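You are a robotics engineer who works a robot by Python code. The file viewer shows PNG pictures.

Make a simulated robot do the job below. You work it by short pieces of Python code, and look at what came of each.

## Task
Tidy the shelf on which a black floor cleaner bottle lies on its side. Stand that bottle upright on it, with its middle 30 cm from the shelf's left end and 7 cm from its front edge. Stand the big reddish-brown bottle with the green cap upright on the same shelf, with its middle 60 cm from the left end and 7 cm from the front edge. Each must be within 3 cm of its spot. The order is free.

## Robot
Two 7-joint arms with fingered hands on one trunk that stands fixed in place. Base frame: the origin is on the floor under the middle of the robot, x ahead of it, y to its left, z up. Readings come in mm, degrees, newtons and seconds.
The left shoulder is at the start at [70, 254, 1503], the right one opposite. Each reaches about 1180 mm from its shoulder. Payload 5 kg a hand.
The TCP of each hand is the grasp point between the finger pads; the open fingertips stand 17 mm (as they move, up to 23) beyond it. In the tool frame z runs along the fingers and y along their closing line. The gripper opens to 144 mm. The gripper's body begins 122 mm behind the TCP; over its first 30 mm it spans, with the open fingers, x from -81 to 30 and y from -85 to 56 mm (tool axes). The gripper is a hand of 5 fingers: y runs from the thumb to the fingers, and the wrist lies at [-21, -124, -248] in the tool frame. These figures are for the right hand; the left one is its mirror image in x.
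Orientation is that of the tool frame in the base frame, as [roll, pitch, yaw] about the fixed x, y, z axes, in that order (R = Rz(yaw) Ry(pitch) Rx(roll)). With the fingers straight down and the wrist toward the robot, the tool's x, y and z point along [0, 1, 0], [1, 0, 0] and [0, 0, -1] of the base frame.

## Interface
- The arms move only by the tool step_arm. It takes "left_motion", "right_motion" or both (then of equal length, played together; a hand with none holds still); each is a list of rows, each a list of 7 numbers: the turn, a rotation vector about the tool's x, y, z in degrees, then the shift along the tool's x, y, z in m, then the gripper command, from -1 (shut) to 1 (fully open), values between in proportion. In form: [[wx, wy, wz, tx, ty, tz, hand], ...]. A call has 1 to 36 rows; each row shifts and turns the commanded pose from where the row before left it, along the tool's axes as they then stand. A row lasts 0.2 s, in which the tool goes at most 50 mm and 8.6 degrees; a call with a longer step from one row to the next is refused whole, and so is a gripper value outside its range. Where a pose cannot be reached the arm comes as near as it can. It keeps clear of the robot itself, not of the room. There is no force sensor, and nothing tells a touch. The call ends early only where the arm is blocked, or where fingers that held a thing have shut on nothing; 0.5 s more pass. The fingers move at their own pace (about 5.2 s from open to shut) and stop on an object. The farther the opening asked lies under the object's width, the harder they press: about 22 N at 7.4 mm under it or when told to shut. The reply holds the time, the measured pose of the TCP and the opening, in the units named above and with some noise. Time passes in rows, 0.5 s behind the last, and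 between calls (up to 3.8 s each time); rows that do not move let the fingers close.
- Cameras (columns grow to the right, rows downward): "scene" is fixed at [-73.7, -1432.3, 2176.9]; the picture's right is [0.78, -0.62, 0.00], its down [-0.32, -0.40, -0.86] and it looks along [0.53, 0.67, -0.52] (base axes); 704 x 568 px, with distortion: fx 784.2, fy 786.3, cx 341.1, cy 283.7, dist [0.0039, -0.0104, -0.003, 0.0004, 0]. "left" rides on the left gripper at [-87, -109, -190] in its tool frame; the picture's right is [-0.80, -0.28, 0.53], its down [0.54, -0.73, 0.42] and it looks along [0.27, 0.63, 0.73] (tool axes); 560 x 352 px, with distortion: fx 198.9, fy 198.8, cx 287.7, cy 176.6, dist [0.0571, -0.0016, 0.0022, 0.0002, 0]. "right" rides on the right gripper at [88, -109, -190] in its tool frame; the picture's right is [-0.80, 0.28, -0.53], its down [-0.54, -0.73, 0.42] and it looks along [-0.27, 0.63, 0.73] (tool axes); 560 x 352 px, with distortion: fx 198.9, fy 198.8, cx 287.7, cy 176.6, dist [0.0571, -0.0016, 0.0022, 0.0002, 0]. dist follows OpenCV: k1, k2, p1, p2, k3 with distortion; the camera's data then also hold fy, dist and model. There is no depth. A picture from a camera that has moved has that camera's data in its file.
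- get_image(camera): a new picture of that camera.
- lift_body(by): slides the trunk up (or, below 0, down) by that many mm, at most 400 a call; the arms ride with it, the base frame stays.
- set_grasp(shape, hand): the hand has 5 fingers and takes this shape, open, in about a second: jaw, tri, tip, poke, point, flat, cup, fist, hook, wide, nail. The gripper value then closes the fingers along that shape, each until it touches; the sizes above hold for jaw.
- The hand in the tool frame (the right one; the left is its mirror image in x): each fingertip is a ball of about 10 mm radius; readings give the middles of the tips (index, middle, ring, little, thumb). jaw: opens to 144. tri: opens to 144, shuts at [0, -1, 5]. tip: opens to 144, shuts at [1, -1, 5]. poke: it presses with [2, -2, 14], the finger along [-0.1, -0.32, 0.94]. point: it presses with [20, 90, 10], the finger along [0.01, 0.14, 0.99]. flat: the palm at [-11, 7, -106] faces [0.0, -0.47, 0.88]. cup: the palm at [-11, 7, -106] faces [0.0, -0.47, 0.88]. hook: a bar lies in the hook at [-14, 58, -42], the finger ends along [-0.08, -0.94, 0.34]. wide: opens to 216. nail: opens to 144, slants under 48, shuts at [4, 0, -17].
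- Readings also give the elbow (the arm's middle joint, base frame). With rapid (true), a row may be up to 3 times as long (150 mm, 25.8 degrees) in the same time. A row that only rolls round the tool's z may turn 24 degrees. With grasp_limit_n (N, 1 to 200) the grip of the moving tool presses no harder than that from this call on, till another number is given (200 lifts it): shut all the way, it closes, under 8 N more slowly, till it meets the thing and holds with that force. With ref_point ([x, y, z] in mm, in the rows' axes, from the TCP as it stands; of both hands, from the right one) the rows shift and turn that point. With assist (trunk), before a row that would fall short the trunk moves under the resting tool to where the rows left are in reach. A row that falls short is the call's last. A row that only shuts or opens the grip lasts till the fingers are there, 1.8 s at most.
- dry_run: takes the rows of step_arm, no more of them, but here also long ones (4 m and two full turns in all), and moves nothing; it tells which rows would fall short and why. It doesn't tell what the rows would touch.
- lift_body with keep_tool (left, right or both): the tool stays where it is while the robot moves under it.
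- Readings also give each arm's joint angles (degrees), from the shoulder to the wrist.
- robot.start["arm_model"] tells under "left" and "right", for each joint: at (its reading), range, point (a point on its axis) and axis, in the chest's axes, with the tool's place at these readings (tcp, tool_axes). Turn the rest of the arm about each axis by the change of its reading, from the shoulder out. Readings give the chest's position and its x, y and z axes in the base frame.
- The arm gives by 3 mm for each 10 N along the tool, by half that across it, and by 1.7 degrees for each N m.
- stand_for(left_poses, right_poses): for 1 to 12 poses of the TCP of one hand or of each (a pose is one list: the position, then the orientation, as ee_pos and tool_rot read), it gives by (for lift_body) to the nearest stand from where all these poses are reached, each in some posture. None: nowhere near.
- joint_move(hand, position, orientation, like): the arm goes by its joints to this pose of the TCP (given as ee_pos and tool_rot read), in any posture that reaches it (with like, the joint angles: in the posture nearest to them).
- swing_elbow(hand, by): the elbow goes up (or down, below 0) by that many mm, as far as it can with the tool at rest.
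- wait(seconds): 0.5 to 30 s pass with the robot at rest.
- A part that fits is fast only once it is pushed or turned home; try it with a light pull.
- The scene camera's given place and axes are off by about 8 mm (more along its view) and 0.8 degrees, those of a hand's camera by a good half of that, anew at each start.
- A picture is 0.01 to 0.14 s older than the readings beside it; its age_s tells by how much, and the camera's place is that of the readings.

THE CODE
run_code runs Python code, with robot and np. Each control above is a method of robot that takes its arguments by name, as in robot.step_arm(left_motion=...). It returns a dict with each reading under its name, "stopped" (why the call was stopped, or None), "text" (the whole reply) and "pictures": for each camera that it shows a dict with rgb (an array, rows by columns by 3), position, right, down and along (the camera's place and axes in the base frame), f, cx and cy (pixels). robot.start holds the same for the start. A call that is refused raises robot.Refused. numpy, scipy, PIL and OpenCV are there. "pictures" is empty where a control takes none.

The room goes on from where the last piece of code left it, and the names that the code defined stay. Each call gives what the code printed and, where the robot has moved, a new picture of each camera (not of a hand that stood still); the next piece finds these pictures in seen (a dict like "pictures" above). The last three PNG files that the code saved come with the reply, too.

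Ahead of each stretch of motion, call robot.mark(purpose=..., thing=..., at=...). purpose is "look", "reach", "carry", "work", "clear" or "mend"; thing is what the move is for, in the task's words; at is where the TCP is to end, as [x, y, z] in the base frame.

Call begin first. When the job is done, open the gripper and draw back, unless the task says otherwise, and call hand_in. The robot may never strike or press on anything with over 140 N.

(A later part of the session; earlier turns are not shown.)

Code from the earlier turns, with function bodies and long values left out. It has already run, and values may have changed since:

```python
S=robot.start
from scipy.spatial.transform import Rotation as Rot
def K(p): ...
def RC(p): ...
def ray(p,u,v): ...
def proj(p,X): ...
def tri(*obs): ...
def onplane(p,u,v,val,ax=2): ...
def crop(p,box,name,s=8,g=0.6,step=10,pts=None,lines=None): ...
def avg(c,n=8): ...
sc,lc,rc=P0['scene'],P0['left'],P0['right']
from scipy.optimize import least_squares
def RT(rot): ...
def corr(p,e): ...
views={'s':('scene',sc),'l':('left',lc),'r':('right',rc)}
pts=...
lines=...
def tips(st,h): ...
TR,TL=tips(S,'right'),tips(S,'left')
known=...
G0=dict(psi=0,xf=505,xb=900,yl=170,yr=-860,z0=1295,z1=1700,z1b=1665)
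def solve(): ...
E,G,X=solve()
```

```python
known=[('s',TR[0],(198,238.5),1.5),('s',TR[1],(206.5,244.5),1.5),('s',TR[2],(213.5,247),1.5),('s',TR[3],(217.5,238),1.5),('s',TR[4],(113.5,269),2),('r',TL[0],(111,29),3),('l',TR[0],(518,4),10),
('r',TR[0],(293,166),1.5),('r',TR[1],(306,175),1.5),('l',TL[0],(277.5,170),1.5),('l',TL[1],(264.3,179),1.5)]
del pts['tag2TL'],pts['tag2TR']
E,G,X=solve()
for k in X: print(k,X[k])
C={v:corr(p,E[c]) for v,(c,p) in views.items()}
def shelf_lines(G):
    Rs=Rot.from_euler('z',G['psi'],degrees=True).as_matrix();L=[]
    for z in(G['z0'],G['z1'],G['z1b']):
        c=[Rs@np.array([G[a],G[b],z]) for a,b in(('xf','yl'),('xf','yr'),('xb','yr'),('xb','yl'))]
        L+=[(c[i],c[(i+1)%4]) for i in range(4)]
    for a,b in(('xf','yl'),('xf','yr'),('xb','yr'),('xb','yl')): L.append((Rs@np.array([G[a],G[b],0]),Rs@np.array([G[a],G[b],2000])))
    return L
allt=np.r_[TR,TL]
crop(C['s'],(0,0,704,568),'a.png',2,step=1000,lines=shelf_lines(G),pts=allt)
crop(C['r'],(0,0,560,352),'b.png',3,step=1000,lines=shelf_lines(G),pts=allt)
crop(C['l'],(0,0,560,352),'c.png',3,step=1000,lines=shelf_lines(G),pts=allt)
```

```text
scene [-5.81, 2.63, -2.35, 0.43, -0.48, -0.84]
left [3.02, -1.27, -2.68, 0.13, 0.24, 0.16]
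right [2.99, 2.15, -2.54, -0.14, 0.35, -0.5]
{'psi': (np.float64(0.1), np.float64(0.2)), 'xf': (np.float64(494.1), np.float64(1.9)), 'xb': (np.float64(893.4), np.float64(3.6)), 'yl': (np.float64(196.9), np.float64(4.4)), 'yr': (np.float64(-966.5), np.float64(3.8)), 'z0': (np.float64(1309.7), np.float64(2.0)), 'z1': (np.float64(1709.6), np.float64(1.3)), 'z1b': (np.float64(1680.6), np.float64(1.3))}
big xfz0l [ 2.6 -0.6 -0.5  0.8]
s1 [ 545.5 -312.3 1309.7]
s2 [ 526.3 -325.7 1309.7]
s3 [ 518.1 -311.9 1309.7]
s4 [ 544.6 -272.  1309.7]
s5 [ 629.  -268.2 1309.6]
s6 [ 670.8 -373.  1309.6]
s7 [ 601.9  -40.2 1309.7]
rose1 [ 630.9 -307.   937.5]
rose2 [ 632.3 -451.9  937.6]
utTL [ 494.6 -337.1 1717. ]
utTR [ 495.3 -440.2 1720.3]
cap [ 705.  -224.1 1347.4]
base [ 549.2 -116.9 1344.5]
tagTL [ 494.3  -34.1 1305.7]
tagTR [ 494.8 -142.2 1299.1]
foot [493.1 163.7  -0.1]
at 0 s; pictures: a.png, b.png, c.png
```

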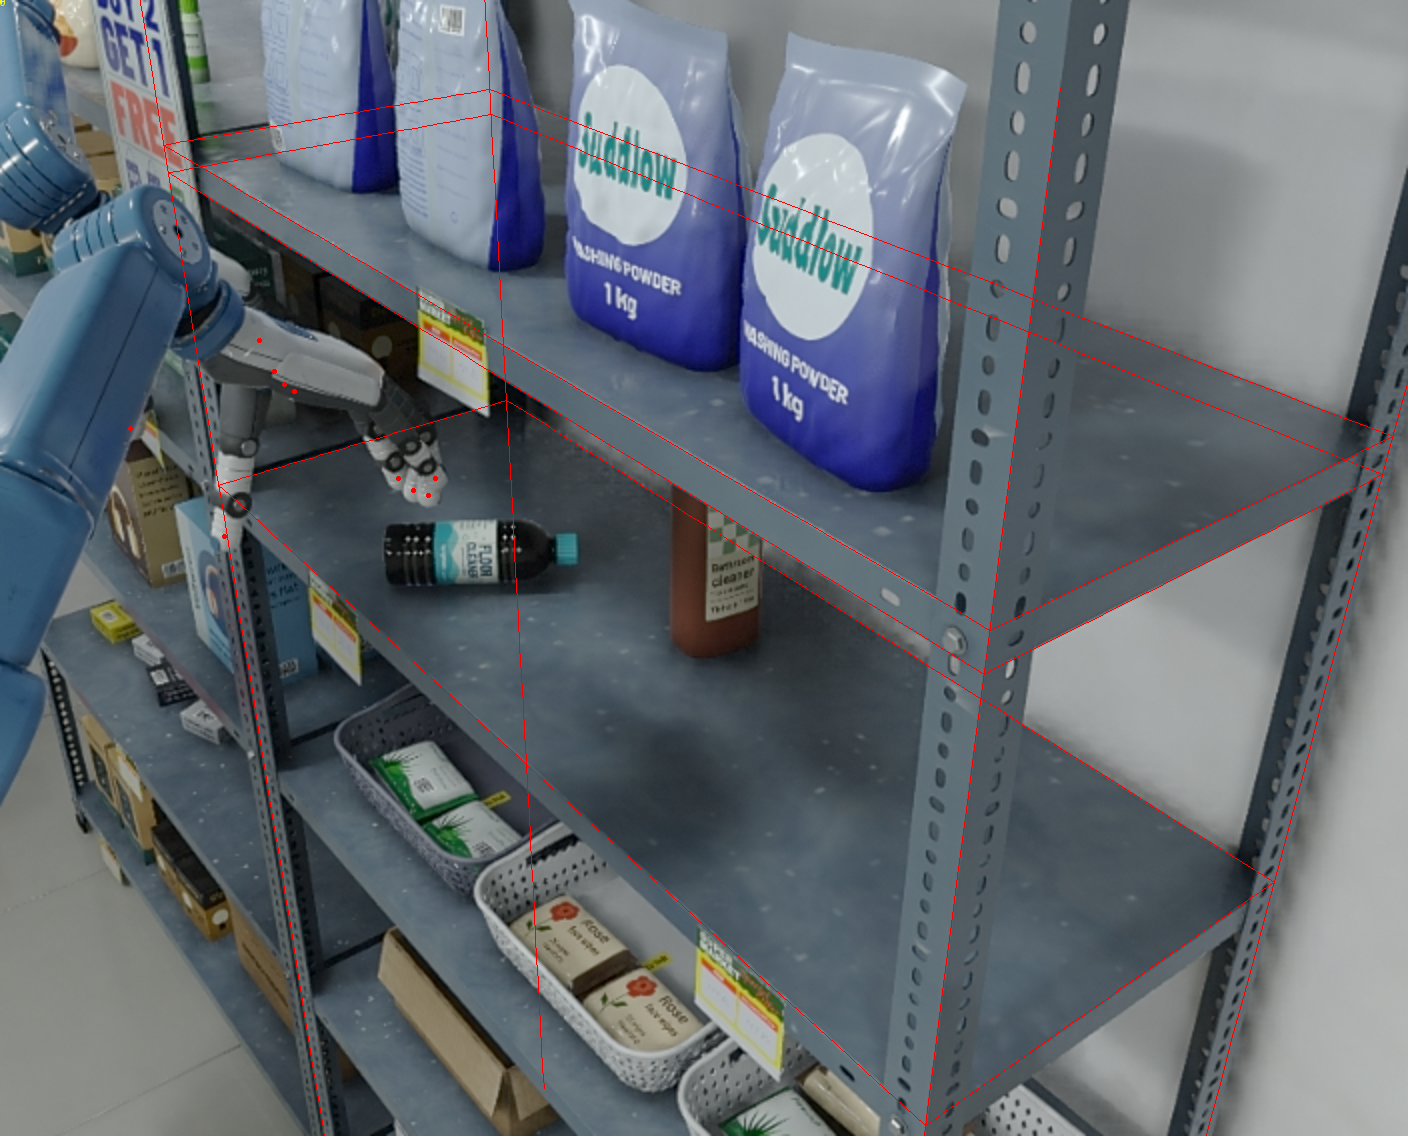

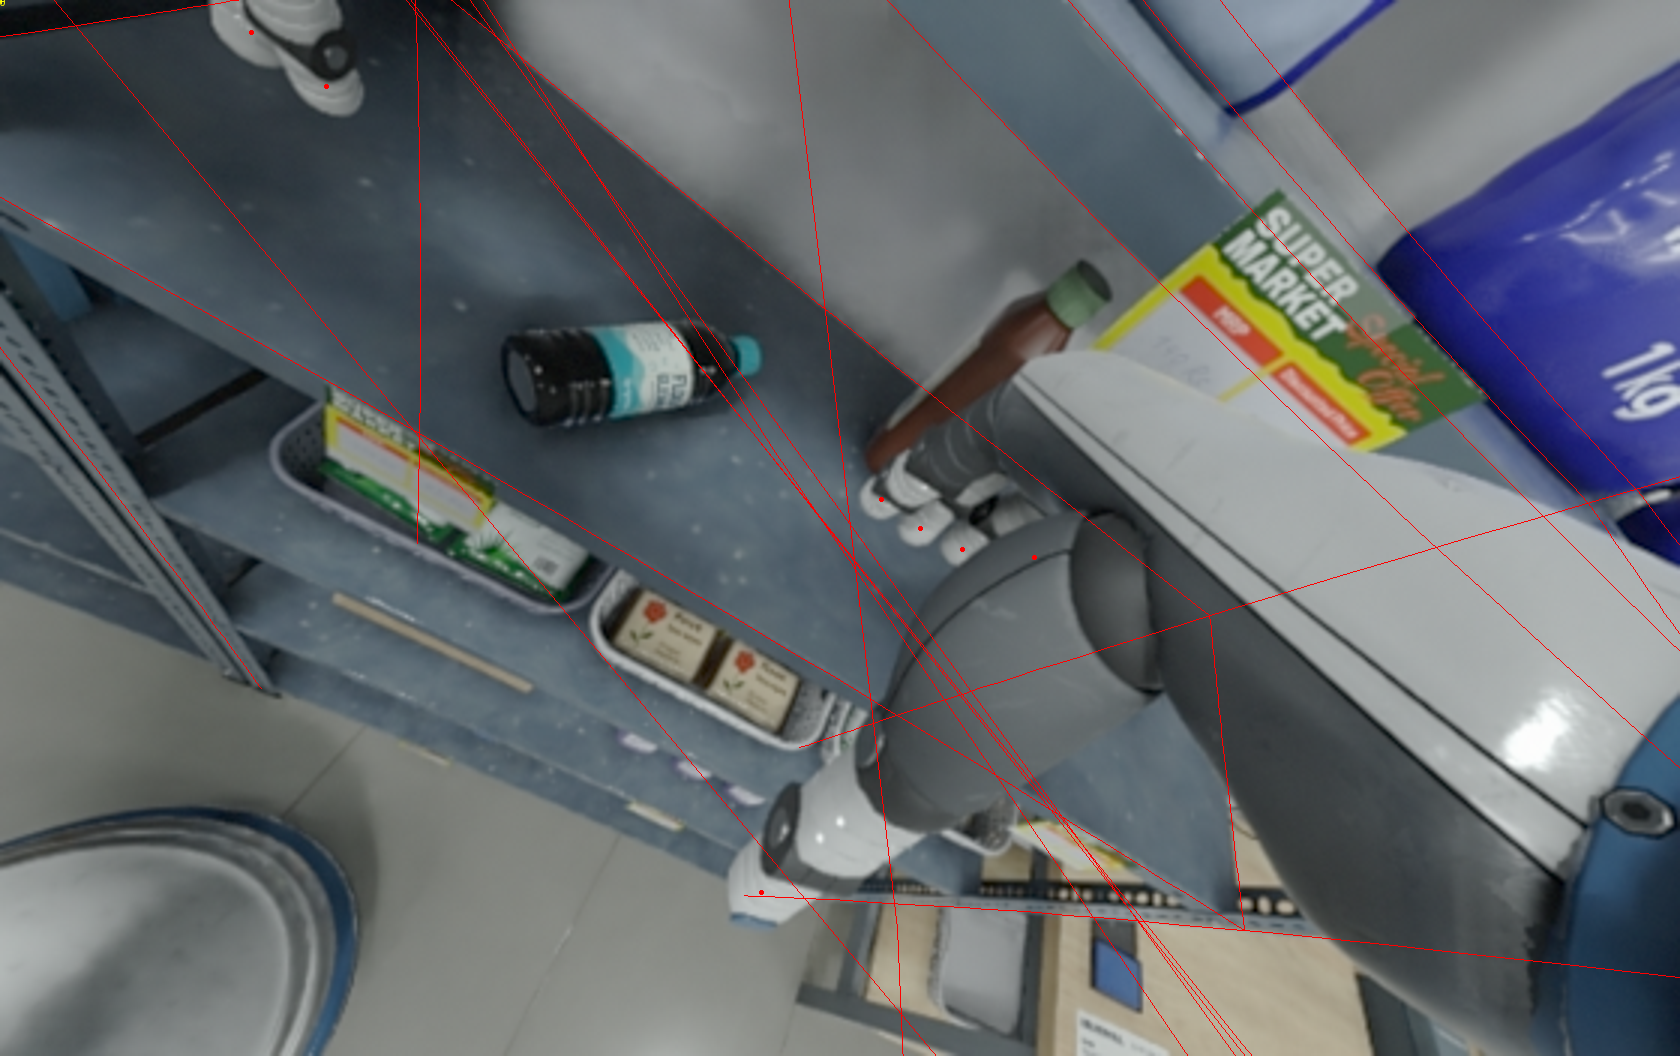

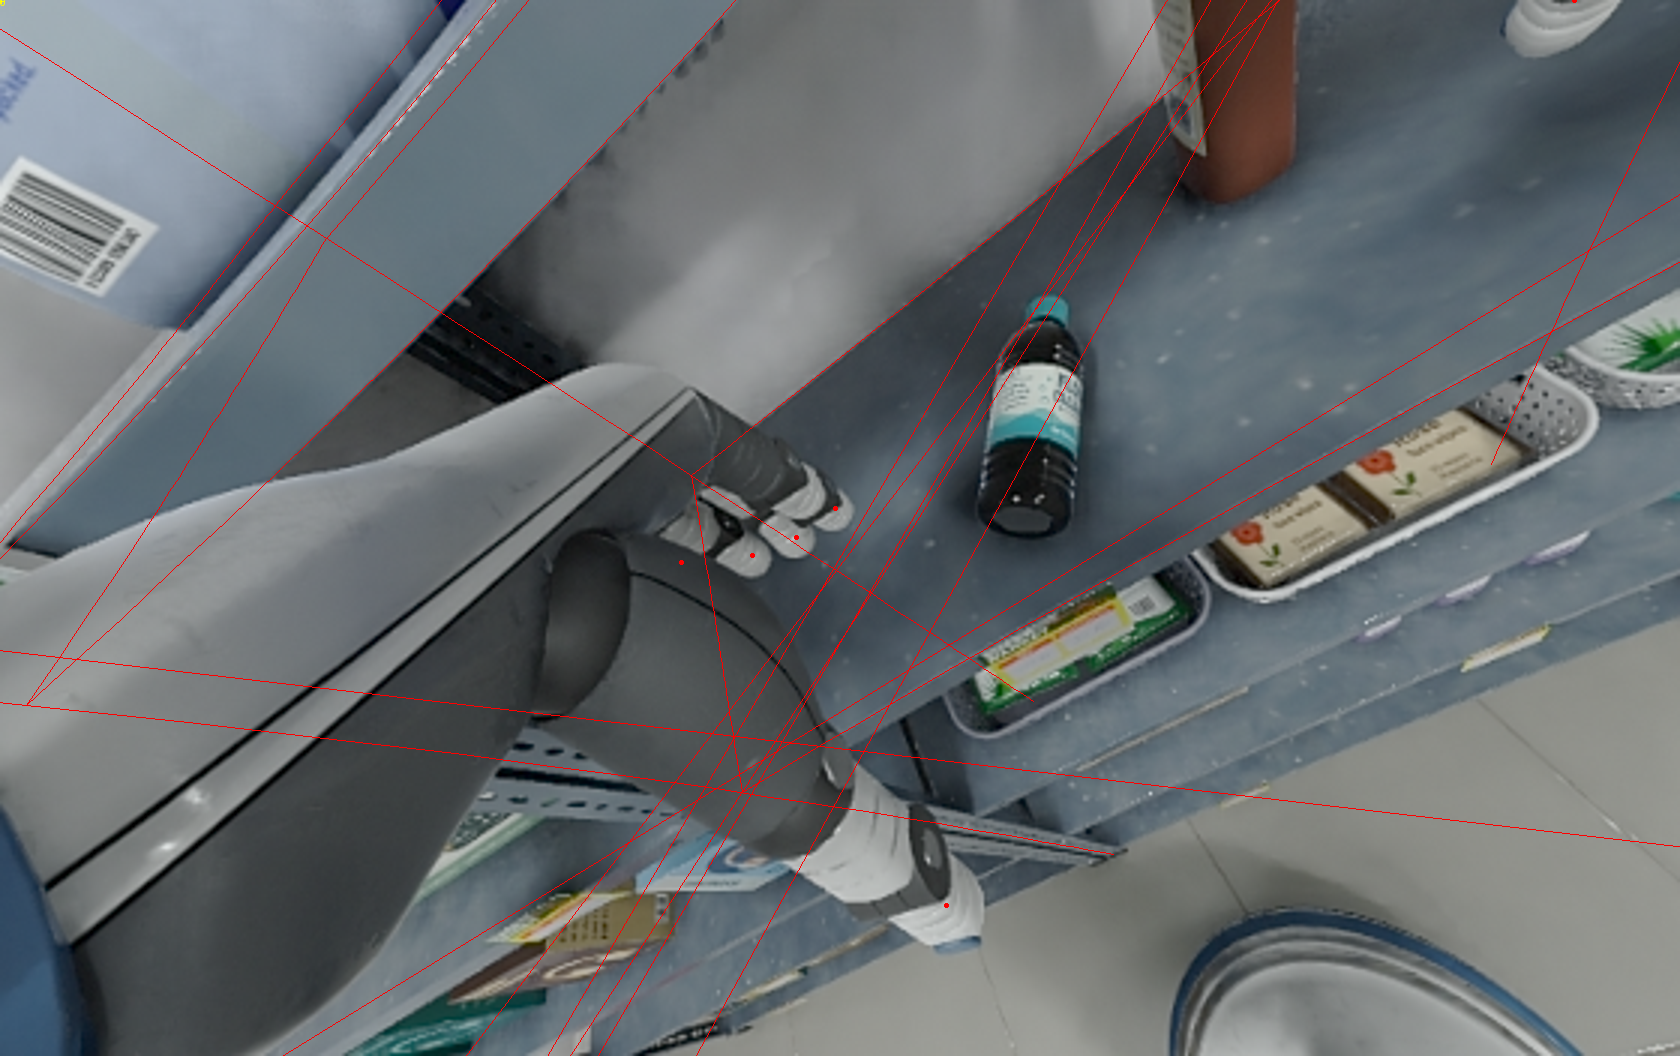

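```python
Z0=G['z0']
def raydist(p,uv,A,D):
    o,d=ray(p,*uv);n=np.cross(d,D);n/=np.linalg.norm(n);return (o-A)@n
sil=dict(s=[(200,261.3),(220,260),(245,259.2),(200,292),(222,291.5),(245,291.2)],r=[(180,109.8),(200,108.3),(220,107),(185,141.5),(205,139),(225,135.3)],l=[(326.3,162),(329,143),(331.5,127),(357.5,165),(359,148),(360.3,130)])
def f(x):
    A=np.array([620,x[0],Z0+x[2]+x[3]]);D=np.array([np.cos(x[1]),np.sin(x[1]),0])
    return [abs(raydist(C[v],uv,A,D))-x[2] for v in sil for uv in sil[v]]
so=least_squares(f,[-165,-.6,33,0]);print(so.x,np.degrees(so.x[1]),so.fun)
x=so.x;A=np.array([620,x[0],Z0+x[2]+x[3]]);a=np.array([np.cos(x[1]),np.sin(x[1]),0])
for v,uv in(('s',(191.5,276.5)),('r',(173,126.3)),('l',(340,172.6)),('s',(288,273.8)),('s',(262,275)),('s',(217,276)),('s',(248,275))):
    print(v,uv,onplane(C[v],*uv,A[2]),round((onplane(C[v],*uv,A[2])-A)@a,1))
print('brown footprint')
for v,uvs in dict(s=[(335.5,319),(340,324.5),(345,327.8),(351,328.7),(360,327),(370,324),(378,319.5)],l=[(393,58),(398,64),(403,67),(409,67.3),(416,65),(424,60.5),(430.5,54)],r=[(288.3,151),(289,155),(291,157.5)]).items():
    for uv in uvs: print(v,onplane(C[v],*uv,Z0+2))
for uv in[(208.5,188),(244,208.5)]: print('tag bottom',onplane(C['s'],*uv,494,0))
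# arm model
AM=S['arm_model']
def fk(h,q,chest=None,cax=None):
    m=AM[h];R=np.eye(3);t=np.zeros(3);P=[];Ax=[];Rs=[]
    for i in range(7):
        p=np.array(m['point'][i]);ax=np.array(m['axis'][i]);ax=ax/np.linalg.norm(ax)
        P.append(R@p+t);Ax.append(R@ax)
        Ri=Rot.from_rotvec(ax*np.radians(q[i]-m['at'][i])).as_matrix()
        t=R@(p-Ri@p)+t;R=R@Ri
    c=np.array(S['chest position'] if chest is None else chest);CA=np.array(S['chest axes'] if cax is None else cax).T
    return c+CA@(R@np.array(m['tcp'])+t),CA@R@np.array(m['tool_axes']).T,c+np.array(P)@CA.T,np.array(Ax)@CA.T
p,R,P,Ax=fk('right',S['right_joint angles']);print(p,R.round(3).tolist(),P,Ax.round(2).tolist())
W=P[5]
crop(C['s'],(0,60,240,400),'a.png',4,step=20,pts=[W,W+Ax[5]*50,W-Ax[5]*50,W-Ax[5]*70,P[6],P[4]],lines=[(P[4],W),(W,W+Ax[6]*200),(W-Ax[5]*70,W+Ax[5]*70)])
print('mm/px',(W-C['s']['position'])@C['s']['along']/784)
```

```text
[-164.4   -0.6   33.3    0.3] -33.57909357213076 [-1.4  0.3  0.6 -0.8 -0.5  0.3 -0.4  0.2  0.3 -0.5  1.5  1.   0.1  0.3  0.  -0.4 -0.1 -0.6]
s (191.5, 276.5) [ 546.9 -114.6 1343.2] -88.5
r (173, 126.3) [ 550.9 -116.3 1343.2] -84.1
l (340, 172.6) [ 550.8 -116.8 1343.2] -84.0
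s (288, 273.8) [ 715.8 -226.5 1343.2] 114.2
s (262, 275) [ 668.9 -197.8 1343.2] 59.3
s (217, 276) [ 590.8 -144.7 1343.2] -35.2
s (248, 275) [ 645.3 -180.2 1343.2] 29.8
brown footprint
s [ 720.1 -387.3 1311.7]
s [ 715.2 -408.5 1311.7]
s [ 715.9 -423.6 1311.7]
s [ 723.4 -433.2 1311.7]
s [ 741.3 -439.2 1311.7]
s [ 763.9 -442.9 1311.7]
s [ 787.1 -440.  1311.7]
l [ 784.7 -382.  1311.7]
l [ 754.7 -375.9 1311.7]
l [ 735.1 -375.7 1311.7]
l [ 721.9 -381.6 1311.7]
l [ 714.3 -392.9 1311.7]
l [ 710.9 -408.7 1311.7]
l [ 715.7 -426.4 1311.7]
r [ 734.3 -379.  1311.7]
r [ 721.5 -386.5 1311.7]
r [ 717.7 -395.9 1311.7]
tag bottom [ 494.  -326.5 1633.4]
tag bottom [ 494.  -441.2 1638.9]
[ 384.  -329.7 1549.6] [[0.001, 1.0, 0.003], [1.0, -0.001, -0.0], [-0.0, 0.003, -1.0]] [[  70.6 -171.5 1502.3]
 [  70.6 -253.5 1502.4]
 [  40.5 -381.8 1550.9]
 [  -6.1 -676.7 1690.1]
 [  88.1 -583.7 1743.3]
 [ 258.9 -350.9 1797.3]
 [ 292.1 -350.9 1753.6]] [[-0.0, -1.0, 0.0], [-0.85, 0.0, -0.53], [-0.21, -0.91, 0.35], [-0.71, 0.39, 0.58], [0.58, 0.79, 0.18], [-0.64, 0.59, -0.49], [0.6, -0.0, -0.8]]
mm/px 1.4096621040222654
at 0 s; pictures: a.png
```

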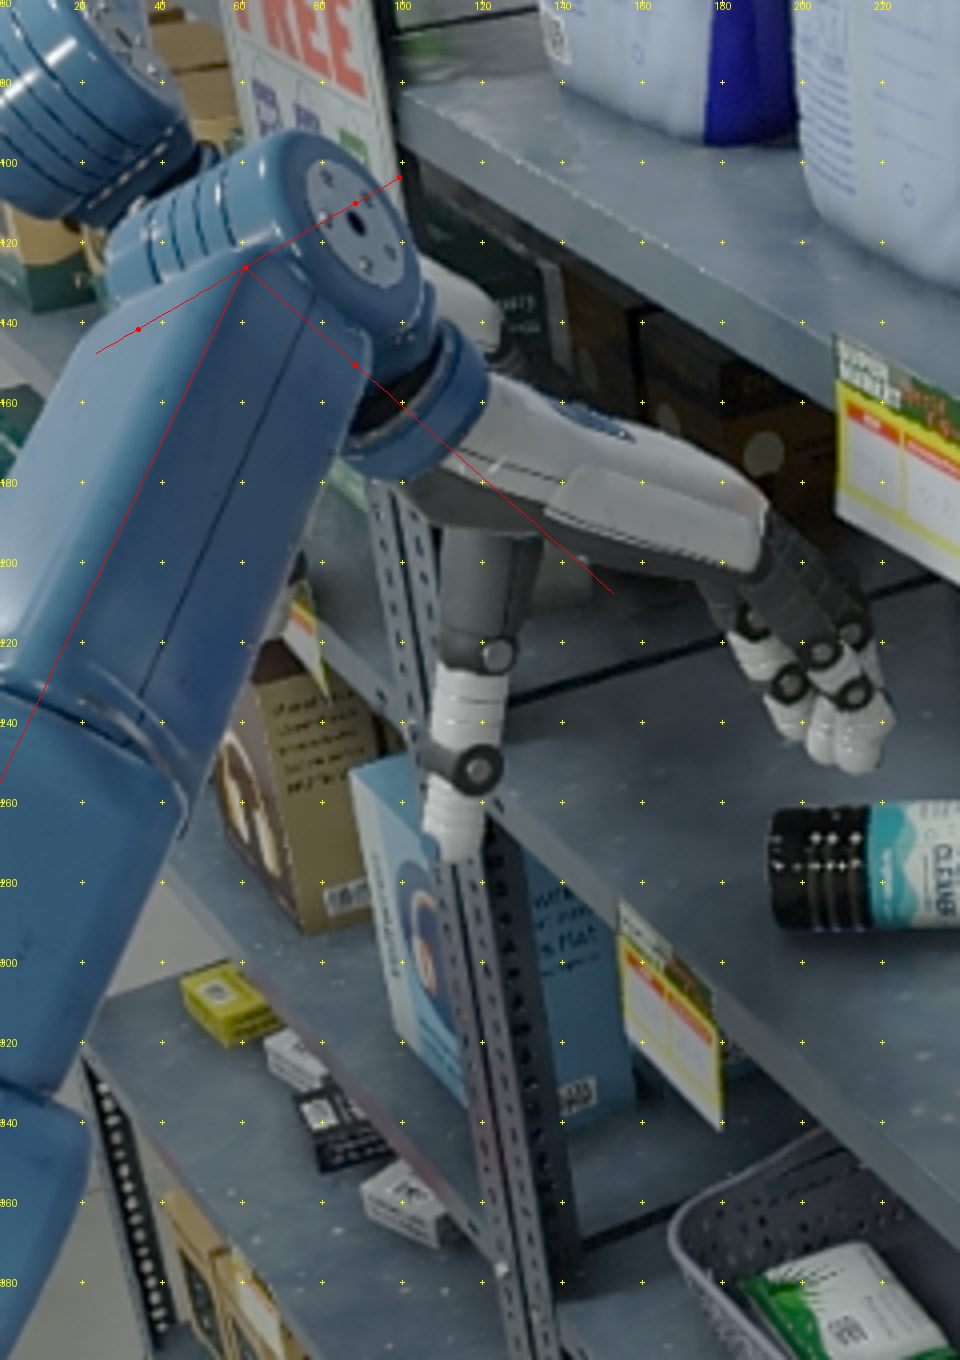

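```python
def foot(x,n=3.0,N=180):
    t=np.linspace(0,2*np.pi,N,endpoint=False);c,s=np.cos(t),np.sin(t)
    q=np.c_[x[2]*np.sign(c)*abs(c)**(2/n),x[3]*np.sign(s)*abs(s)**(2/n)]
    w=np.radians(x[4]);return q@np.array([[np.cos(w),np.sin(w)],[-np.sin(w),np.cos(w)]])+x[:2]
print('label corner s',[ray(C['s'],*uv) for uv in[(352.5,310.3)]])
for z in(1340,1345,1350):
    print(z,onplane(C['s'],352.5,310.3,z),onplane(C['s'],378.5,302,z),onplane(C['l'],401.3,51.5,z),onplane(C['l'],389.5,43,z))
print('label l/r',tri((C['l'],401.3,51.5),(C['r'],296,142.5)))
for xx in(750,758,765): print('cap top',onplane(C['r'],364.5,93,xx,0),'cap bottom',onplane(C['r'],354,103,xx,0))
print('shoulder',onplane(C['r'],327,113,-380,1))
BR=np.array([758,-409,46,32,0.])
F=foot(BR,N=60)
pp=np.r_[np.c_[F,np.full(60,Z0+4)],np.c_[F,np.full(60,Z0+100)],np.c_[F,np.full(60,Z0+210)]]
crop(C['s'],(300,220,420,350),'a.png',7,pts=pp)
crop(C['l'],(360,0,470,90),'b.png',8,pts=pp)
crop(C['r'],(270,70,390,180),'c.png',8,pts=pp)
def rows_between(p0,R0,p1,R1,g):
    return [*np.degrees(Rot.from_matrix(R0.T@R1).as_rotvec()),*(R0.T@(np.array(p1)-p0)/1000),g]
up=np.array([0,0,1.]);yb=np.cross(up,a)
Rg0=np.c_[-a,yb,-up]
p0=np.array(S['right_ee_pos']);R0=RT(S['right_tool_rot'])
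r=robot.dry_run(right_motion=[rows_between(p0,R0,A,Rg0,1)])
print({k:v for k,v in r.items() if k!='pictures'})
```

```text
label corner s [(array([  -80.3, -1431.3,  2175.9]), array([ 0.5,  0.7, -0.5]))]
1340 [ 739.6 -416.9 1340. ] [ 800.4 -424.2 1340. ] [ 751.8 -385.3 1340. ] [ 805.9 -390.  1340. ]
1345 [ 734.6 -423.  1345. ] [ 795.2 -430.2 1345. ] [ 745.9 -382.  1345. ] [ 799.3 -386.7 1345. ]
1350 [ 729.7 -429.  1350. ] [ 789.9 -436.2 1350. ] [ 740.  -378.7 1350. ] [ 792.7 -383.3 1350. ]
label l/r (array([ 738.6, -377.5, 1353.1]), [1.5, 1.5])
cap top [ 750.  -406.4 1580.3] cap bottom [ 750.  -407.9 1549.4]
cap top [ 758.  -409.1 1577.6] cap bottom [ 758.  -410.6 1546.1]
cap top [ 765.  -411.5 1575.2] cap bottom [ 765.  -413.  1543.3]
shoulder [ 749.9 -380.  1486.2]
{'stopped': None, 'text': 'right hand would fall short: row 1 (row 1: joint 1, 7 at its end (1 is at the shoulder); short by 5.0 mm and 1.0 degrees; another posture of the arm reaches the last pose; with assist the robot looks for a place from which the rows are in reach)\nright fingertips at the last pose, as now bent (base frame): [[657.0, -91.0, 1339.0], [678.0, -104.0, 1338.0], [698.0, -116.0, 1344.0], [715.0, -130.0, 1370.0], [574.0, -232.0, 1341.0]]', 'right hand would fall short': 'row 1 (row 1: joint 1, 7 at its end (1 is at the shoulder); short by 5.0 mm and 1.0 degrees; another posture of the arm reaches the last pose; with assist the robot looks for a place from which the rows are in reach)', 'right fingertips at the last pose, as now bent (base frame)': [[657.0, -91.0, 1339.0], [678.0, -104.0, 1338.0], [698.0, -116.0, 1344.0], [715.0, -130.0, 1370.0], [574.0, -232.0, 1341.0]]}
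at 0 s; pictures: scene, a.png, b.png, c.png
```

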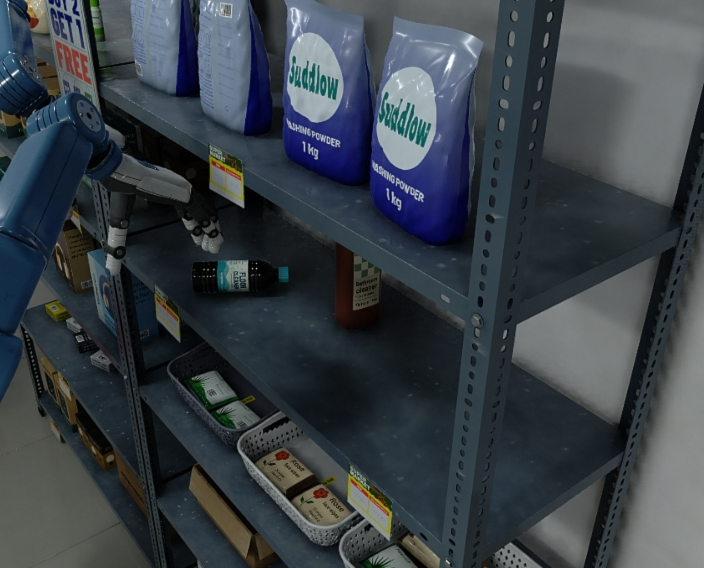

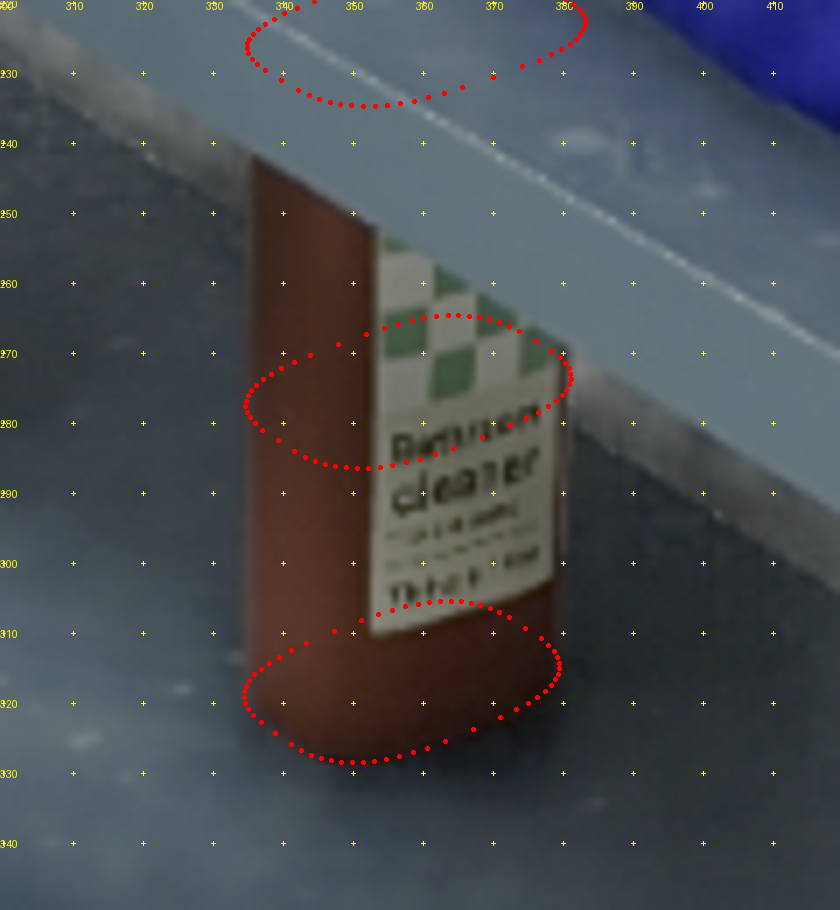

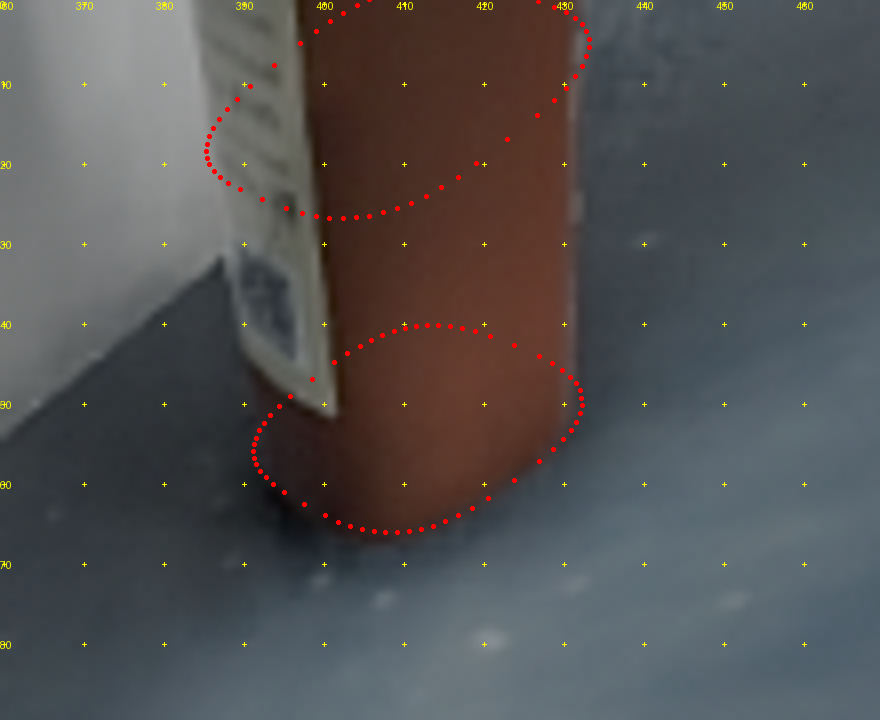

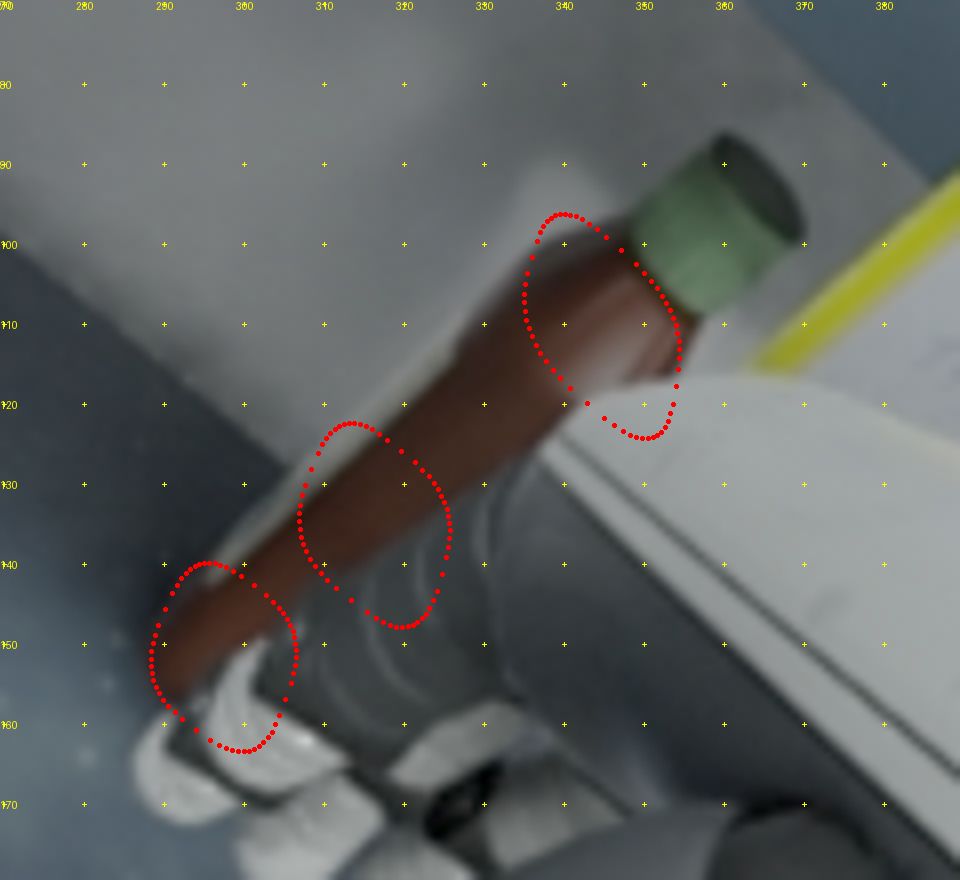

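```python
BR=np.array([758,-408,46,31,-6.])
BASE=A-86*a; RB=33.3; LB=200
XF=G['xf']; YL=G['yl']+1
def rodr(ax,t):
    x,y,z=ax;Kx=np.array([[0,-z,y],[z,0,-x],[-y,x,0]]);return np.eye(3)+np.sin(t)*Kx+(1-np.cos(t))*Kx@Kx
MD={h:dict(p=np.array(AM[h]['point']),a=np.array(AM[h]['axis'])/np.linalg.norm(AM[h]['axis'],axis=1)[:,None],at=np.array(AM[h]['at']),rg=np.array(AM[h]['range']),tcp=np.array(AM[h]['tcp']),T=np.array(AM[h]['tool_axes']).T) for h in AM}
CH=np.array(S['chest position']);CA=np.array(S['chest axes']).T
def fk(h,q,dz=0):
    m=MD[h];R=CA.copy();t=CH+np.array([3,-3.5,dz-1.]);P=np.zeros((7,3));Ax=np.zeros((7,3))
    for i in range(7):
        p=m['p'][i];P[i]=R@p+t;Ax[i]=R@m['a'][i]
        Ri=rodr(m['a'][i],np.radians(q[i]-m['at'][i]));t=R@(p-Ri@p)+t;R=R@Ri
    return R@m['tcp']+t,R@m['T'],P,Ax
def ik(h,p,R,q0,dz=0,lim=True,it=60,ez=None):
    q=np.array(q0,float);rg=MD[h]['rg']
    for k in range(it):
        pc,Rc,P,Ax=fk(h,q,dz)
        e=np.r_[(p-pc)/300,Rot.from_matrix(R@Rc.T).as_rotvec()]
        J=np.r_[np.cross(Ax,pc-P).T/300,Ax.T]
        if ez is not None:
            e=np.r_[e,(ez-P[3,2])/300];Je=np.cross(Ax,P[3]-P)[:,2]/300;Je[3:]=0;J=np.vstack([J,Je])
        if np.linalg.norm(e)<1e-4:break
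        dq=J.T@np.linalg.solve(J@J.T+1e-3*np.eye(len(e)),e);dq=np.degrees(dq);dq*=min(1,15/abs(dq).max());q+=dq
        if lim:q=np.clip(q,rg[:,0],rg[:,1])
    return q,np.linalg.norm(e)*300
boxes={'shelf':([XF,-967,Z0-30],[894,1400,Z0]),'lip':([XF,-967,1680],[XF+15,1400,1710]),'top':([XF,-967,1680],[894,1400,1710]),'tag':([XF-3,-443,1632],[XF+2,-325,1722]),
'bags':([XF+30,-880,1710],[760,100,2050]),'postL':([XF-4,155,0],[XF+42,250,2300]),'postR':([XF-4,-970,0],[XF+42,-925,2300]),'sign':([XF-15,100,1520],[XF,400,2100]),'wall':([894,-2000,0],[1000,2000,2500]),'tag0':([XF-3,-145,1215],[XF+2,-30,1310])}
def seg(A_,B_,r0,r1,n): return np.c_[np.linspace(A_,B_,n),np.linspace(r0,r1,n)]
def hand_sph(h,w=144):
    o=w/2+10;L=[]
    for x,z,ky,kz in((9,8,52,-85),(-16,8,55,-84),(-40,3,52,-87),(-64,-20,46,-95)):
        L+=[seg([x,o,z+3],[x,(o+ky)/2+22,(z+kz)/2],11,13,4),seg([x,(o+ky)/2+22,(z+kz)/2],[x,ky,kz],13,17,4),seg([x,ky,kz],[x*.9-3,-40,-150],17,24,6)]
    L+=[seg([0,-o,9],[0,-max(o,70),-60],11,15,5),seg([0,-max(o,70),-60],[0,-55,-150],16,24,5)]
    L+=[seg([-21,-60,-165],[-21,-124,-248],42,40,5),seg([30,-90,-190],[88,-109,-190],22,25,3)]
    L=np.vstack(L)
    if h=='left':L[:,0]*=-1
    return L
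def spheres(h,q,dz=0,w=144):
    p,R,P,Ax=fk(h,q,dz);H=hand_sph(h,w);H[:,:3]=H[:,:3]@R.T+p
    return dict(hand=H,wrist=seg(P[5]-Ax[5]*30,P[5]+Ax[5]*30,45,45,3),fore=np.vstack([seg(P[5],P[4],48,62,9),seg(P[4],P[3],62,75,5)]),upper=seg(P[3],P[1],75,80,9))
def boxd(Sp,b):
    lo,hi=map(np.array,b);d=np.maximum(lo-Sp[:,:3],Sp[:,:3]-hi);return (np.linalg.norm(np.maximum(d,0),axis=1)+np.minimum(d.max(1),0)-Sp[:,3]).min()
def clear(h,q,dz=0,w=144,extra={}):
    sp=spheres(h,q,dz,w);out={}
    for k,Sp in sp.items():
        out[k]=min((int(boxd(Sp,b)),n) for n,b in {**boxes,**extra}.items())
    return out
def grasp_black(th,ph,hh,deep=-4):
    R=rodr(yb,np.radians(-th))@rodr(a,np.radians(ph))@Rg0
    return BASE+hh*a+deep*R[:,2],R
def stand_black(pg,Rg,yaw,dzz=0):
    Rr=rodr(up,np.radians(yaw)-np.arctan2(a[1],a[0]))@rodr(yb,-np.pi/2)
    T=np.array([XF+70,YL-300,Z0+dzz]);return T+Rr@(pg-BASE),Rr@Rg
def wrap(q):
    return (q+180)%360-180
def show(h,p,R,q0,dzs=(0,),ezs=(1350,1450,1550,1650,1750,1850),w=100):
    for dz in dzs:
        for ez in ezs:
            q,e=ik(h,p,R,q0,dz,lim=False,ez=ez,it=100)
            if e>1: continue
            q=wrap(q);rg=MD[h]['rg'];bad=[i+1 for i in range(7) if not rg[i,0]<=q[i]<=rg[i,1]]
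            print('  ',dz,q.round(),'bad',bad,'el',fk(h,q,dz)[2][3].round(),clear(h,q,dz,w))
qL=np.array(S['left_joint angles']);qR=np.array(S['right_joint angles'])
pg,Rg=grasp_black(12,8,75);print(pg,Rg.round(2).tolist())
print('R grasp');show('right',pg,Rg,qR,(0,-150))
for yaw in(-33,0,30):
    print('R stand',yaw);show('right',*stand_black(pg,Rg,yaw),qR,(0,))
pg,Rg=grasp_black(8,10,110)
print('L grasp');show('left',pg,Rg,qL,(0,-150))
for yaw in(-60,-33,0):
    print('L stand',yaw);show('left',*stand_black(pg,Rg,yaw),qL,(0,))
```

```text
shelf'), 'wrist': (22, 'tag'), 'fore': (-16, 'tag'), 'upper': (148, 'lip')}
   0 [ -23.  146.   18.  132. -118.    4. -131.] bad [] el [ 261. -509. 1850.] {'hand': (9, 'shelf'), 'wrist': (26, 'tag'), 'fore': (-22, 'tag'), 'upper': (188, 'bags')}
   -150 [ -95.  126.  129.  125.  -92.   78. -171.] bad [1] el [ 369. -621. 1350.] {'hand': (9, 'shelf'), 'wrist': (22, 'tag'), 'fore': (28, 'tag'), 'upper': (56, 'shelf')}
   -150 [ -69.  120.   98.  125.  -85.   62. -171.] bad [1] el [ 316. -647. 1450.] {'hand': (9, 'shelf'), 'wrist': (22, 'tag'), 'fore': (19, 'tag'), 'upper': (151, 'shelf')}
   -150 [ -41.  122.   64.  125.  -76.   47. -174.] bad [7] el [ 264. -637. 1550.] {'hand': (9, 'shelf'), 'wrist': (22, 'tag'), 'fore': (11, 'tag'), 'upper': (189, 'lip')}
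   -150 [-20. 132.  38. 125. -61.  31. 176.] bad [7] el [ 214. -591. 1650.] {'hand': (9, 'shelf'), 'wrist': (22, 'tag'), 'fore': (2, 'tag'), 'upper': (207, 'lip')}
   -150 [ -8. 149.  18. 125. -14.  18. 135.] bad [2] el [ 165. -487. 1750.] {'hand': (9, 'shelf'), 'wrist': (28, 'tag'), 'fore': (0, 'tag'), 'upper': (254, 'tag')}
R stand -33
   0 [-112.  143.   78.  151.  141.  101.  166.] bad [1, 4] el [ 436. -514. 1350.] {'hand': (26, 'shelf'), 'wrist': (159, 'tag0'), 'fore': (-4, 'shelf'), 'upper': (-4, 'shelf')}
   0 [-95. 147.  63. 151. 146. 111. 179.] bad [1, 2, 4, 7] el [ 482. -482. 1450.] {'hand': (26, 'shelf'), 'wrist': (158, 'tag0'), 'fore': (52, 'shelf'), 'upper': (65, 'shelf')}
   0 [ -81.  156.   50.  151.  155.  118. -165.] bad [1, 2, 4, 6] el [ 509. -424. 1550.] {'hand': (26, 'shelf'), 'wrist': (156, 'tag0'), 'fore': (8, 'tag'), 'upper': (8, 'tag')}
   0 [ -68.  168.   39.  151.  168.  124. -145.] bad [1, 2, 4, 5, 6] el [ 512. -332. 1650.] {'hand': (26, 'shelf'), 'wrist': (156, 'tag0'), 'fore': (-58, 'tag'), 'upper': (-58, 'tag')}
   0 [ -53. -170.   29.  151. -169.  125. -111.] bad [2, 4, 5, 6] el [ 460. -160. 1750.] {'hand': (26, 'shelf'), 'wrist': (159, 'tag0'), 'fore': (-27, 'lip'), 'upper': (-22, 'lip')}
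R stand 0
   0 [-140.  112.  113.  151.  140.   33.  178.] bad [1, 4, 7] el [ 216. -678. 1350.] {'hand': (32, 'tag0'), 'wrist': (112, 'shelf'), 'fore': (120, 'shelf'), 'upper': (205, 'shelf')}
   0 [-101.  112.   71.  151.  128.   44. -164.] bad [1, 4] el [ 272. -679. 1450.] {'hand': (32, 'tag0'), 'wrist': (106, 'shelf'), 'fore': (120, 'shelf'), 'upper': (187, 'shelf')}
   0 [ -73.  121.   40.  151.  123.   57. -152.] bad [1, 4] el [ 328. -648. 1550.] {'hand': (32, 'tag0'), 'wrist': (103, 'shelf'), 'fore': (120, 'shelf'), 'upper': (135, 'lip')}
   0 [ -59.  136.   22.  151.  121.   73. -142.] bad [4] el [ 385. -576. 1650.] {'hand': (32, 'tag0'), 'wrist': (101, 'shelf'), 'fore': (38, 'lip'), 'upper': (38, 'lip')}
   0 [ -51.  161.    7.  151.  123.   97. -127.] bad [2, 4] el [ 442. -407. 1750.] {'hand': (32, 'tag0'), 'wrist': (100, 'shelf'), 'fore': (-19, 'tag'), 'upper': (-18, 'tag')}
R stand 30
   0 [ 23.  71. -39. 135.  -6.  21. -23.] bad [] el [ 169. -691. 1350.] {'hand': (-15, 'shelf'), 'wrist': (15, 'shelf'), 'fore': (22, 'shelf'), 'upper': (252, 'shelf')}
   0 [ 69.  77. -90. 135.  33.  25. -60.] bad [] el [ 204. -705. 1450.] {'hand': (-15, 'shelf'), 'wrist': (25, 'shelf'), 'fore': (22, 'shelf'), 'upper': (247, 'shelf')}
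   0 [-66. 110.  39. 135.  56.  35. -81.] bad [] el [ 247. -690. 1550.] {'hand': (-15, 'shelf'), 'wrist': (16, 'shelf'), 'fore': (22, 'shelf'), 'upper': (204, 'lip')}
   0 [-49. 124.  16. 135.  70.  50. -93.] bad [] el [ 299. -641. 1650.] {'hand': (-15, 'shelf'), 'wrist': (10, 'shelf'), 'fore': (22, 'shelf'), 'upper': (122, 'lip')}
   0 [-45. 145.   1. 135.  81.  73. -99.] bad [] el [ 370. -523. 1750.] {'hand': (-15, 'shelf'), 'wrist': (7, 'shelf'), 'fore': (22, 'shelf'), 'upper': (55, 'lip')}
L grasp
   0 [  68.  -16.  -62.   89.    4. -148.  107.] bad [6] el [ 488.   89. 1350.] {'hand': (7, 'shelf'), 'wrist': (27, 'tag'), 'fore': (-34, 'shelf'), 'upper': (-34, 'shelf')}
   0 [  82.  -11.  -75.   89.   42. -141.  133.] bad [6] el [ 524.  130. 1450.] {'hand': (7, 'shelf'), 'wrist': (25, 'tag'), 'fore': (-50, 'postL'), 'upper': (-51, 'postL')}
   0 [  96.   -9.  -88.   89.   64. -129.  146.] bad [6] el [ 529.  145. 1550.] {'hand': (7, 'shelf'), 'wrist': (25, 'tag'), 'fore': (-65, 'postL'), 'upper': (-68, 'sign')}
   0 [ 110.  -10. -101.   89.   81. -115.  151.] bad [6] el [ 504.  138. 1650.] {'hand': (7, 'shelf'), 'wrist': (26, 'tag'), 'fore': (-64, 'sign'), 'upper': (-64, 'sign')}
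   0 [ 126.  -15. -116.   89.   98.  -97.  151.] bad [] el [ 442.  100. 1750.] {'hand': (7, 'shelf'), 'wrist': (26, 'tag'), 'fore': (-49, 'lip'), 'upper': (-38, 'sign')}
   -150 [  88.  -16.  -60.   83.   27. -150.  114.] bad [6] el [ 514.   89. 1350.] {'hand': (7, 'shelf'), 'wrist': (26, 'tag'), 'fore': (-34, 'shelf'), 'upper': (-34, 'shelf')}
   -150 [ 101.  -11.  -74.   83.   60. -139.  134.] bad [6] el [ 517.  131. 1450.] {'hand': (7, 'shelf'), 'wrist': (25, 'tag'), 'fore': (-50, 'postL'), 'upper': (-50, 'postL')}
   -150 [ 116.   -9.  -89.   83.   81. -125.  141.] bad [6] el [ 486.  146. 1550.] {'hand': (7, 'shelf'), 'wrist': (25, 'tag'), 'fore': (-81, 'sign'), 'upper': (-81, 'sign')}
   -150 [ 133.  -11. -107.   83.  100. -107.  140.] bad [] el [ 415.  128. 1650.] {'hand': (7, 'shelf'), 'wrist': (25, 'tag'), 'fore': (-18, 'sign'), 'upper': (-10, 'sign')}
L stand -60
   0 [  71.   23.  -99.  142.  -30. -106. -180.] bad [7] el [ 492.  399. 1350.] {'hand': (11, 'shelf'), 'wrist': (139, 'shelf'), 'fore': (-34, 'shelf'), 'upper': (-34, 'shelf')}
   0 [  85.   19. -110.  142.  -22. -112. -166.] bad [] el [ 523.  374. 1450.] {'hand': (11, 'shelf'), 'wrist': (138, 'shelf'), 'fore': (-46, 'postL'), 'upper': (-10, 'sign')}
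   0 [  98.   13. -120.  142.  -12. -117. -150.] bad [6] el [ 534.  329. 1550.] {'hand': (11, 'shelf'), 'wrist': (136, 'shelf'), 'fore': (-69, 'postL'), 'upper': (-72, 'sign')}
   0 [ 111.    4. -129.  142.    1. -118. -132.] bad [6] el [ 519.  259. 1650.] {'hand': (11, 'shelf'), 'wrist': (136, 'shelf'), 'fore': (-85, 'postL'), 'upper': (-65, 'postL')}
   0 [ 126.  -10. -138.  142.   18. -115. -107.] bad [] el [ 458.  145. 1750.] {'hand': (11, 'shelf'), 'wrist': (138, 'shelf'), 'fore': (-53, 'sign'), 'upper': (-53, 'sign')}
L stand -33
   0 [  72.    4.  -99.  129.  -33. -140.  173.] bad [6, 7] el [ 518.  246. 1350.] {'hand': (13, 'tag0'), 'wrist': (155, 'tag0'), 'fore': (-85, 'postL'), 'upper': (-78, 'postL')}
   0 [  85.    1. -107.  129.  -10. -145. -165.] bad [6] el [ 539.  222. 1450.] {'hand': (13, 'tag0'), 'wrist': (158, 'tag0'), 'fore': (-84, 'postL'), 'upper': (-71, 'postL')}
   0 [  98.   -4. -115.  129.   16. -144. -139.] bad [6] el [ 536.  184. 1550.] {'hand': (13, 'tag0'), 'wrist': (162, 'tag0'), 'fore': (-75, 'postL'), 'upper': (-75, 'postL')}
   0 [ 111.  -11. -121.  129.   40. -136. -116.] bad [6] el [ 502.  128. 1650.] {'hand': (13, 'tag0'), 'wrist': (166, 'tag0'), 'fore': (-75, 'sign'), 'upper': (-67, 'sign')}
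   0 [ 129.  -23. -128.  129.   60. -119.  -98.] bad [2, 6] el [ 411.   40. 1750.] {'hand': (13, 'tag0'), 'wrist': (162, 'tag0'), 'fore': (15, 'sign'), 'upper': (15, 'sign')}
L stand 0
   0 [  71.  -10.  -95.  106.  -47. -161.  157.] bad [6] el [ 502.  134. 1350.] {'hand': (19, 'tag0'), 'wrist': (97, 'shelf'), 'fore': (-54, 'postL'), 'upper': (-54, 'postL')}
   0 [  85.  -12. -104.  106.   11. -166. -153.] bad [6] el [ 521.  118. 1450.] {'hand': (19, 'tag0'), 'wrist': (115, 'shelf'), 'fore': (-37, 'postL'), 'upper': (-43, 'postL')}
   0 [  98.  -16. -112.  106.   58. -157. -114.] bad [6] el [ 511.   87. 1550.] {'hand': (19, 'tag0'), 'wrist': (106, 'shelf'), 'fore': (-53, 'sign'), 'upper': (-53, 'sign')}
   0 [ 113.  -23. -120.  106.   80. -141. -102.] bad [2, 6] el [ 464.   37. 1650.] {'hand': (19, 'tag0'), 'wrist': (102, 'shelf'), 'fore': (-32, 'lip'), 'upper': (-32, 'lip')}
   0 [ 140.  -39. -129.  106.  101. -111. -102.] bad [2] el [ 313.  -68. 1750.] {'hand': (19, 'tag0'), 'wrist': (102, 'shelf'), 'fore': (100, 'lip'), 'upper': (110, 'lip')}
at 0 s; pictures: none, as the robot has not moved
```

```python
def selfmotion(h,p,R,q0,dz,step=6):
    q,e=ik(h,p,R,q0,dz,lim=False,it=200)
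    if e>1: return []
    out=[];prev=None;tot=0;last=None
    for k in range(400):
        pc,Rc,P,Ax=fk(h,q,dz);J=np.r_[np.cross(Ax,pc-P).T/300,Ax.T];n=np.linalg.svd(J)[2][-1]
        if prev is not None and n@prev<0:n=-n
        prev=n;s=swivel(P)
        if last is not None: tot+=wrap(s-last)
        last=s;out.append((s,wrap(q)))
        if abs(tot)>360:break
        q,e=ik(h,p,R,q+n*step,dz,lim=False,it=10)
    return out
def swivel(P):
    d=P[5]-P[1];d/=np.linalg.norm(d);r=np.cross(d,up);r/=np.linalg.norm(r);u=np.cross(r,d);e=P[3]-P[1]
    return np.degrees(np.arctan2(e@u,e@r))
def flipw(q):
    q=q.copy();q[4]+=180;q[5]*=-1;q[6]+=180;return wrap(q)
def okq(h,q,m=3): rg=MD[h]['rg'];return np.all(q>=rg[:,0]+m)&np.all(q<=rg[:,1]-m)
def Rhor(yaw,pitch,thumb_up):
    z=np.array([np.cos(np.radians(yaw))*np.cos(np.radians(pitch)),np.sin(np.radians(yaw))*np.cos(np.radians(pitch)),-np.sin(np.radians(pitch))])
    y=np.cross(up,z);y/=np.linalg.norm(y)
    if thumb_up:y=-y
    return np.c_[np.cross(y,z),y,z]
def ranges(v):
    v=np.sort(v)
    if not len(v):return '-'
    g=np.split(v,np.where(np.diff(v)>9)[0]+1);return ' '.join('%d..%d'%(x[0],x[-1]) for x in g)
def scan(name,p,R,dzs=(-500,-400,-300,-200,-100,0,100,200,330),mc=20):
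    print(name,p.round(),'wrist',(p+R@[-21,-124,-248]).round())
    for dz in dzs:
        sm=selfmotion('right',p,R,qR,dz);res={1:[],-1:[]}
        for s,q in sm:
            for qq in(q,flipw(q)):
                if okq('right',qq):
                    c=clear('right',qq,dz)
                    if min(c['fore'][0],c['upper'][0])>mc: res[1 if qq[5]>0 else -1].append(s)
        print('   ',dz,'j6+:',ranges(res[1]),'| j6-:',ranges(res[-1]))
print('start swivel',swivel(fk('right',qR)[2]))
pg,Rg=grasp_black(20,0,75)
scan('grasp',pg,Rg)
for yaw in(0,15): scan('stand%d'%yaw,*stand_black(pg,Rg,yaw))
for tu in(0,1):
    R=Rhor(-6,10,tu);scan('brown tu%d'%tu,np.array([750,-408,1450.]),R)
    scan('brownplace tu%d'%tu,np.array([556,-403,1450.]),Rhor(10,10,tu))
```

```text
start swivel 0.974722012878986
grasp [ 610. -158. 1347.] wrist [ 487. -225. 1587.]
    -500 j6+: 15..15 | j6-: -7..15
    -400 j6+: 29..32 | j6-: -16..32
    -300 j6+: 40..40 | j6-: -8..40
    -200 j6+: - | j6-: -2..2 39..42
    -100 j6+: - | j6-: -
    0 j6+: - | j6-: -
    100 j6+: - | j6-: -
    200 j6+: - | j6-: -
    330 j6+: - | j6-: -
stand0 [ 560. -102. 1383.] wrist [ 320. -226. 1318.]
    -500 j6+: -8..2 23..27 | j6-: -8..50
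    -400 j6+: - | j6-: -
    -300 j6+: - | j6-: -
    -200 j6+: - | j6-: -
    -100 j6+: - | j6-: -
    0 j6+: - | j6-: -
    100 j6+: - | j6-: -
    200 j6+: - | j6-: -
    330 j6+: - | j6-: -
stand15 [ 560. -103. 1383.] wrist [ 361. -285. 1318.]
    -500 j6+: -13..0 17..43 | j6-: -13..43
    -400 j6+: - | j6-: -
    -300 j6+: - | j6-: -
    -200 j6+: - | j6-: -
    -100 j6+: - | j6-: -
    0 j6+: - | j6-: -
    100 j6+: - | j6-: -
    200 j6+: - | j6-: -
    330 j6+: - | j6-: -
brown tu0 [ 750. -408. 1450.] wrist [ 498. -506. 1514.]
    -500 j6+: -40..35 | j6-: -40..13
    -400 j6+: -29..39 | j6-: -29..17 33..39
    -300 j6+: -19..44 | j6-: -19..17 28..33
    -200 j6+: -12..48 | j6-: -12..48
    -100 j6+: -6..56 | j6-: -6..56
    0 j6+: 0..62 | j6-: 0..62
    100 j6+: -107..9 | j6-: -107..9
    200 j6+: -134..19 | j6-: -134..19
    330 j6+: -131..34 | j6-: -131..34
brownplace tu0 [ 556. -403. 1450.] wrist [ 341. -567. 1514.]
    -500 j6+: -58..20 | j6-: -58..-15 17..20
    -400 j6+: -43..24 | j6-: -43..-13 15..24
    -300 j6+: -103..-33 | j6-: -103..-33
    -200 j6+: -105..-25 107..111 | j6-: -105..-25 107..111
    -100 j6+: -101..-20 100..113 | j6-: -101..-20 100..113
    0 j6+: -101..-13 85..115 | j6-: -101..-13 85..115
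    100 j6+: -102..-6 72..119 | j6-: -102..-6 72..119
    200 j6+: -101..0 54..61 103..107 | j6-: -101..-5 54..61 103..107
    330 j6+: 30..89 | j6-: 30..89
brown tu1 [ 750. -408. 1450.] wrist [ 516. -259. 1472.]
    -500 j6+: -4..32 | j6-: -4..32
    -400 j6+: -5..40 | j6-: -5..20
    -300 j6+: -2..44 | j6-: -2..7
    -200 j6+: 4..43 | j6-: 30..43
    -100 j6+: 11..42 | j6-: 19..42
    0 j6+: -35..-35 21..23 | j6-: -35..-18 13..23
    100 j6+: -112..-21 | j6-: -112..-16 9..18
    200 j6+: -113..-11 | j6-: -113..-22 4..13
    330 j6+: -111..1 | j6-: -111..-39 -4..8
brownplace tu1 [ 556. -403. 1450.] wrist [ 290. -324. 1472.]
    -500 j6+: -26..33 | j6-: -26..33
    -400 j6+: -24..36 | j6-: -24..31
    -300 j6+: - | j6-: -
    -200 j6+: - | j6-: -
    -100 j6+: - | j6-: -
    0 j6+: - | j6-: -
    100 j6+: - | j6-: -
    200 j6+: - | j6-: -
    330 j6+: -93..36 | j6-: -103..-35 3..36
at 0 s; pictures: none, as the robot has not moved
```

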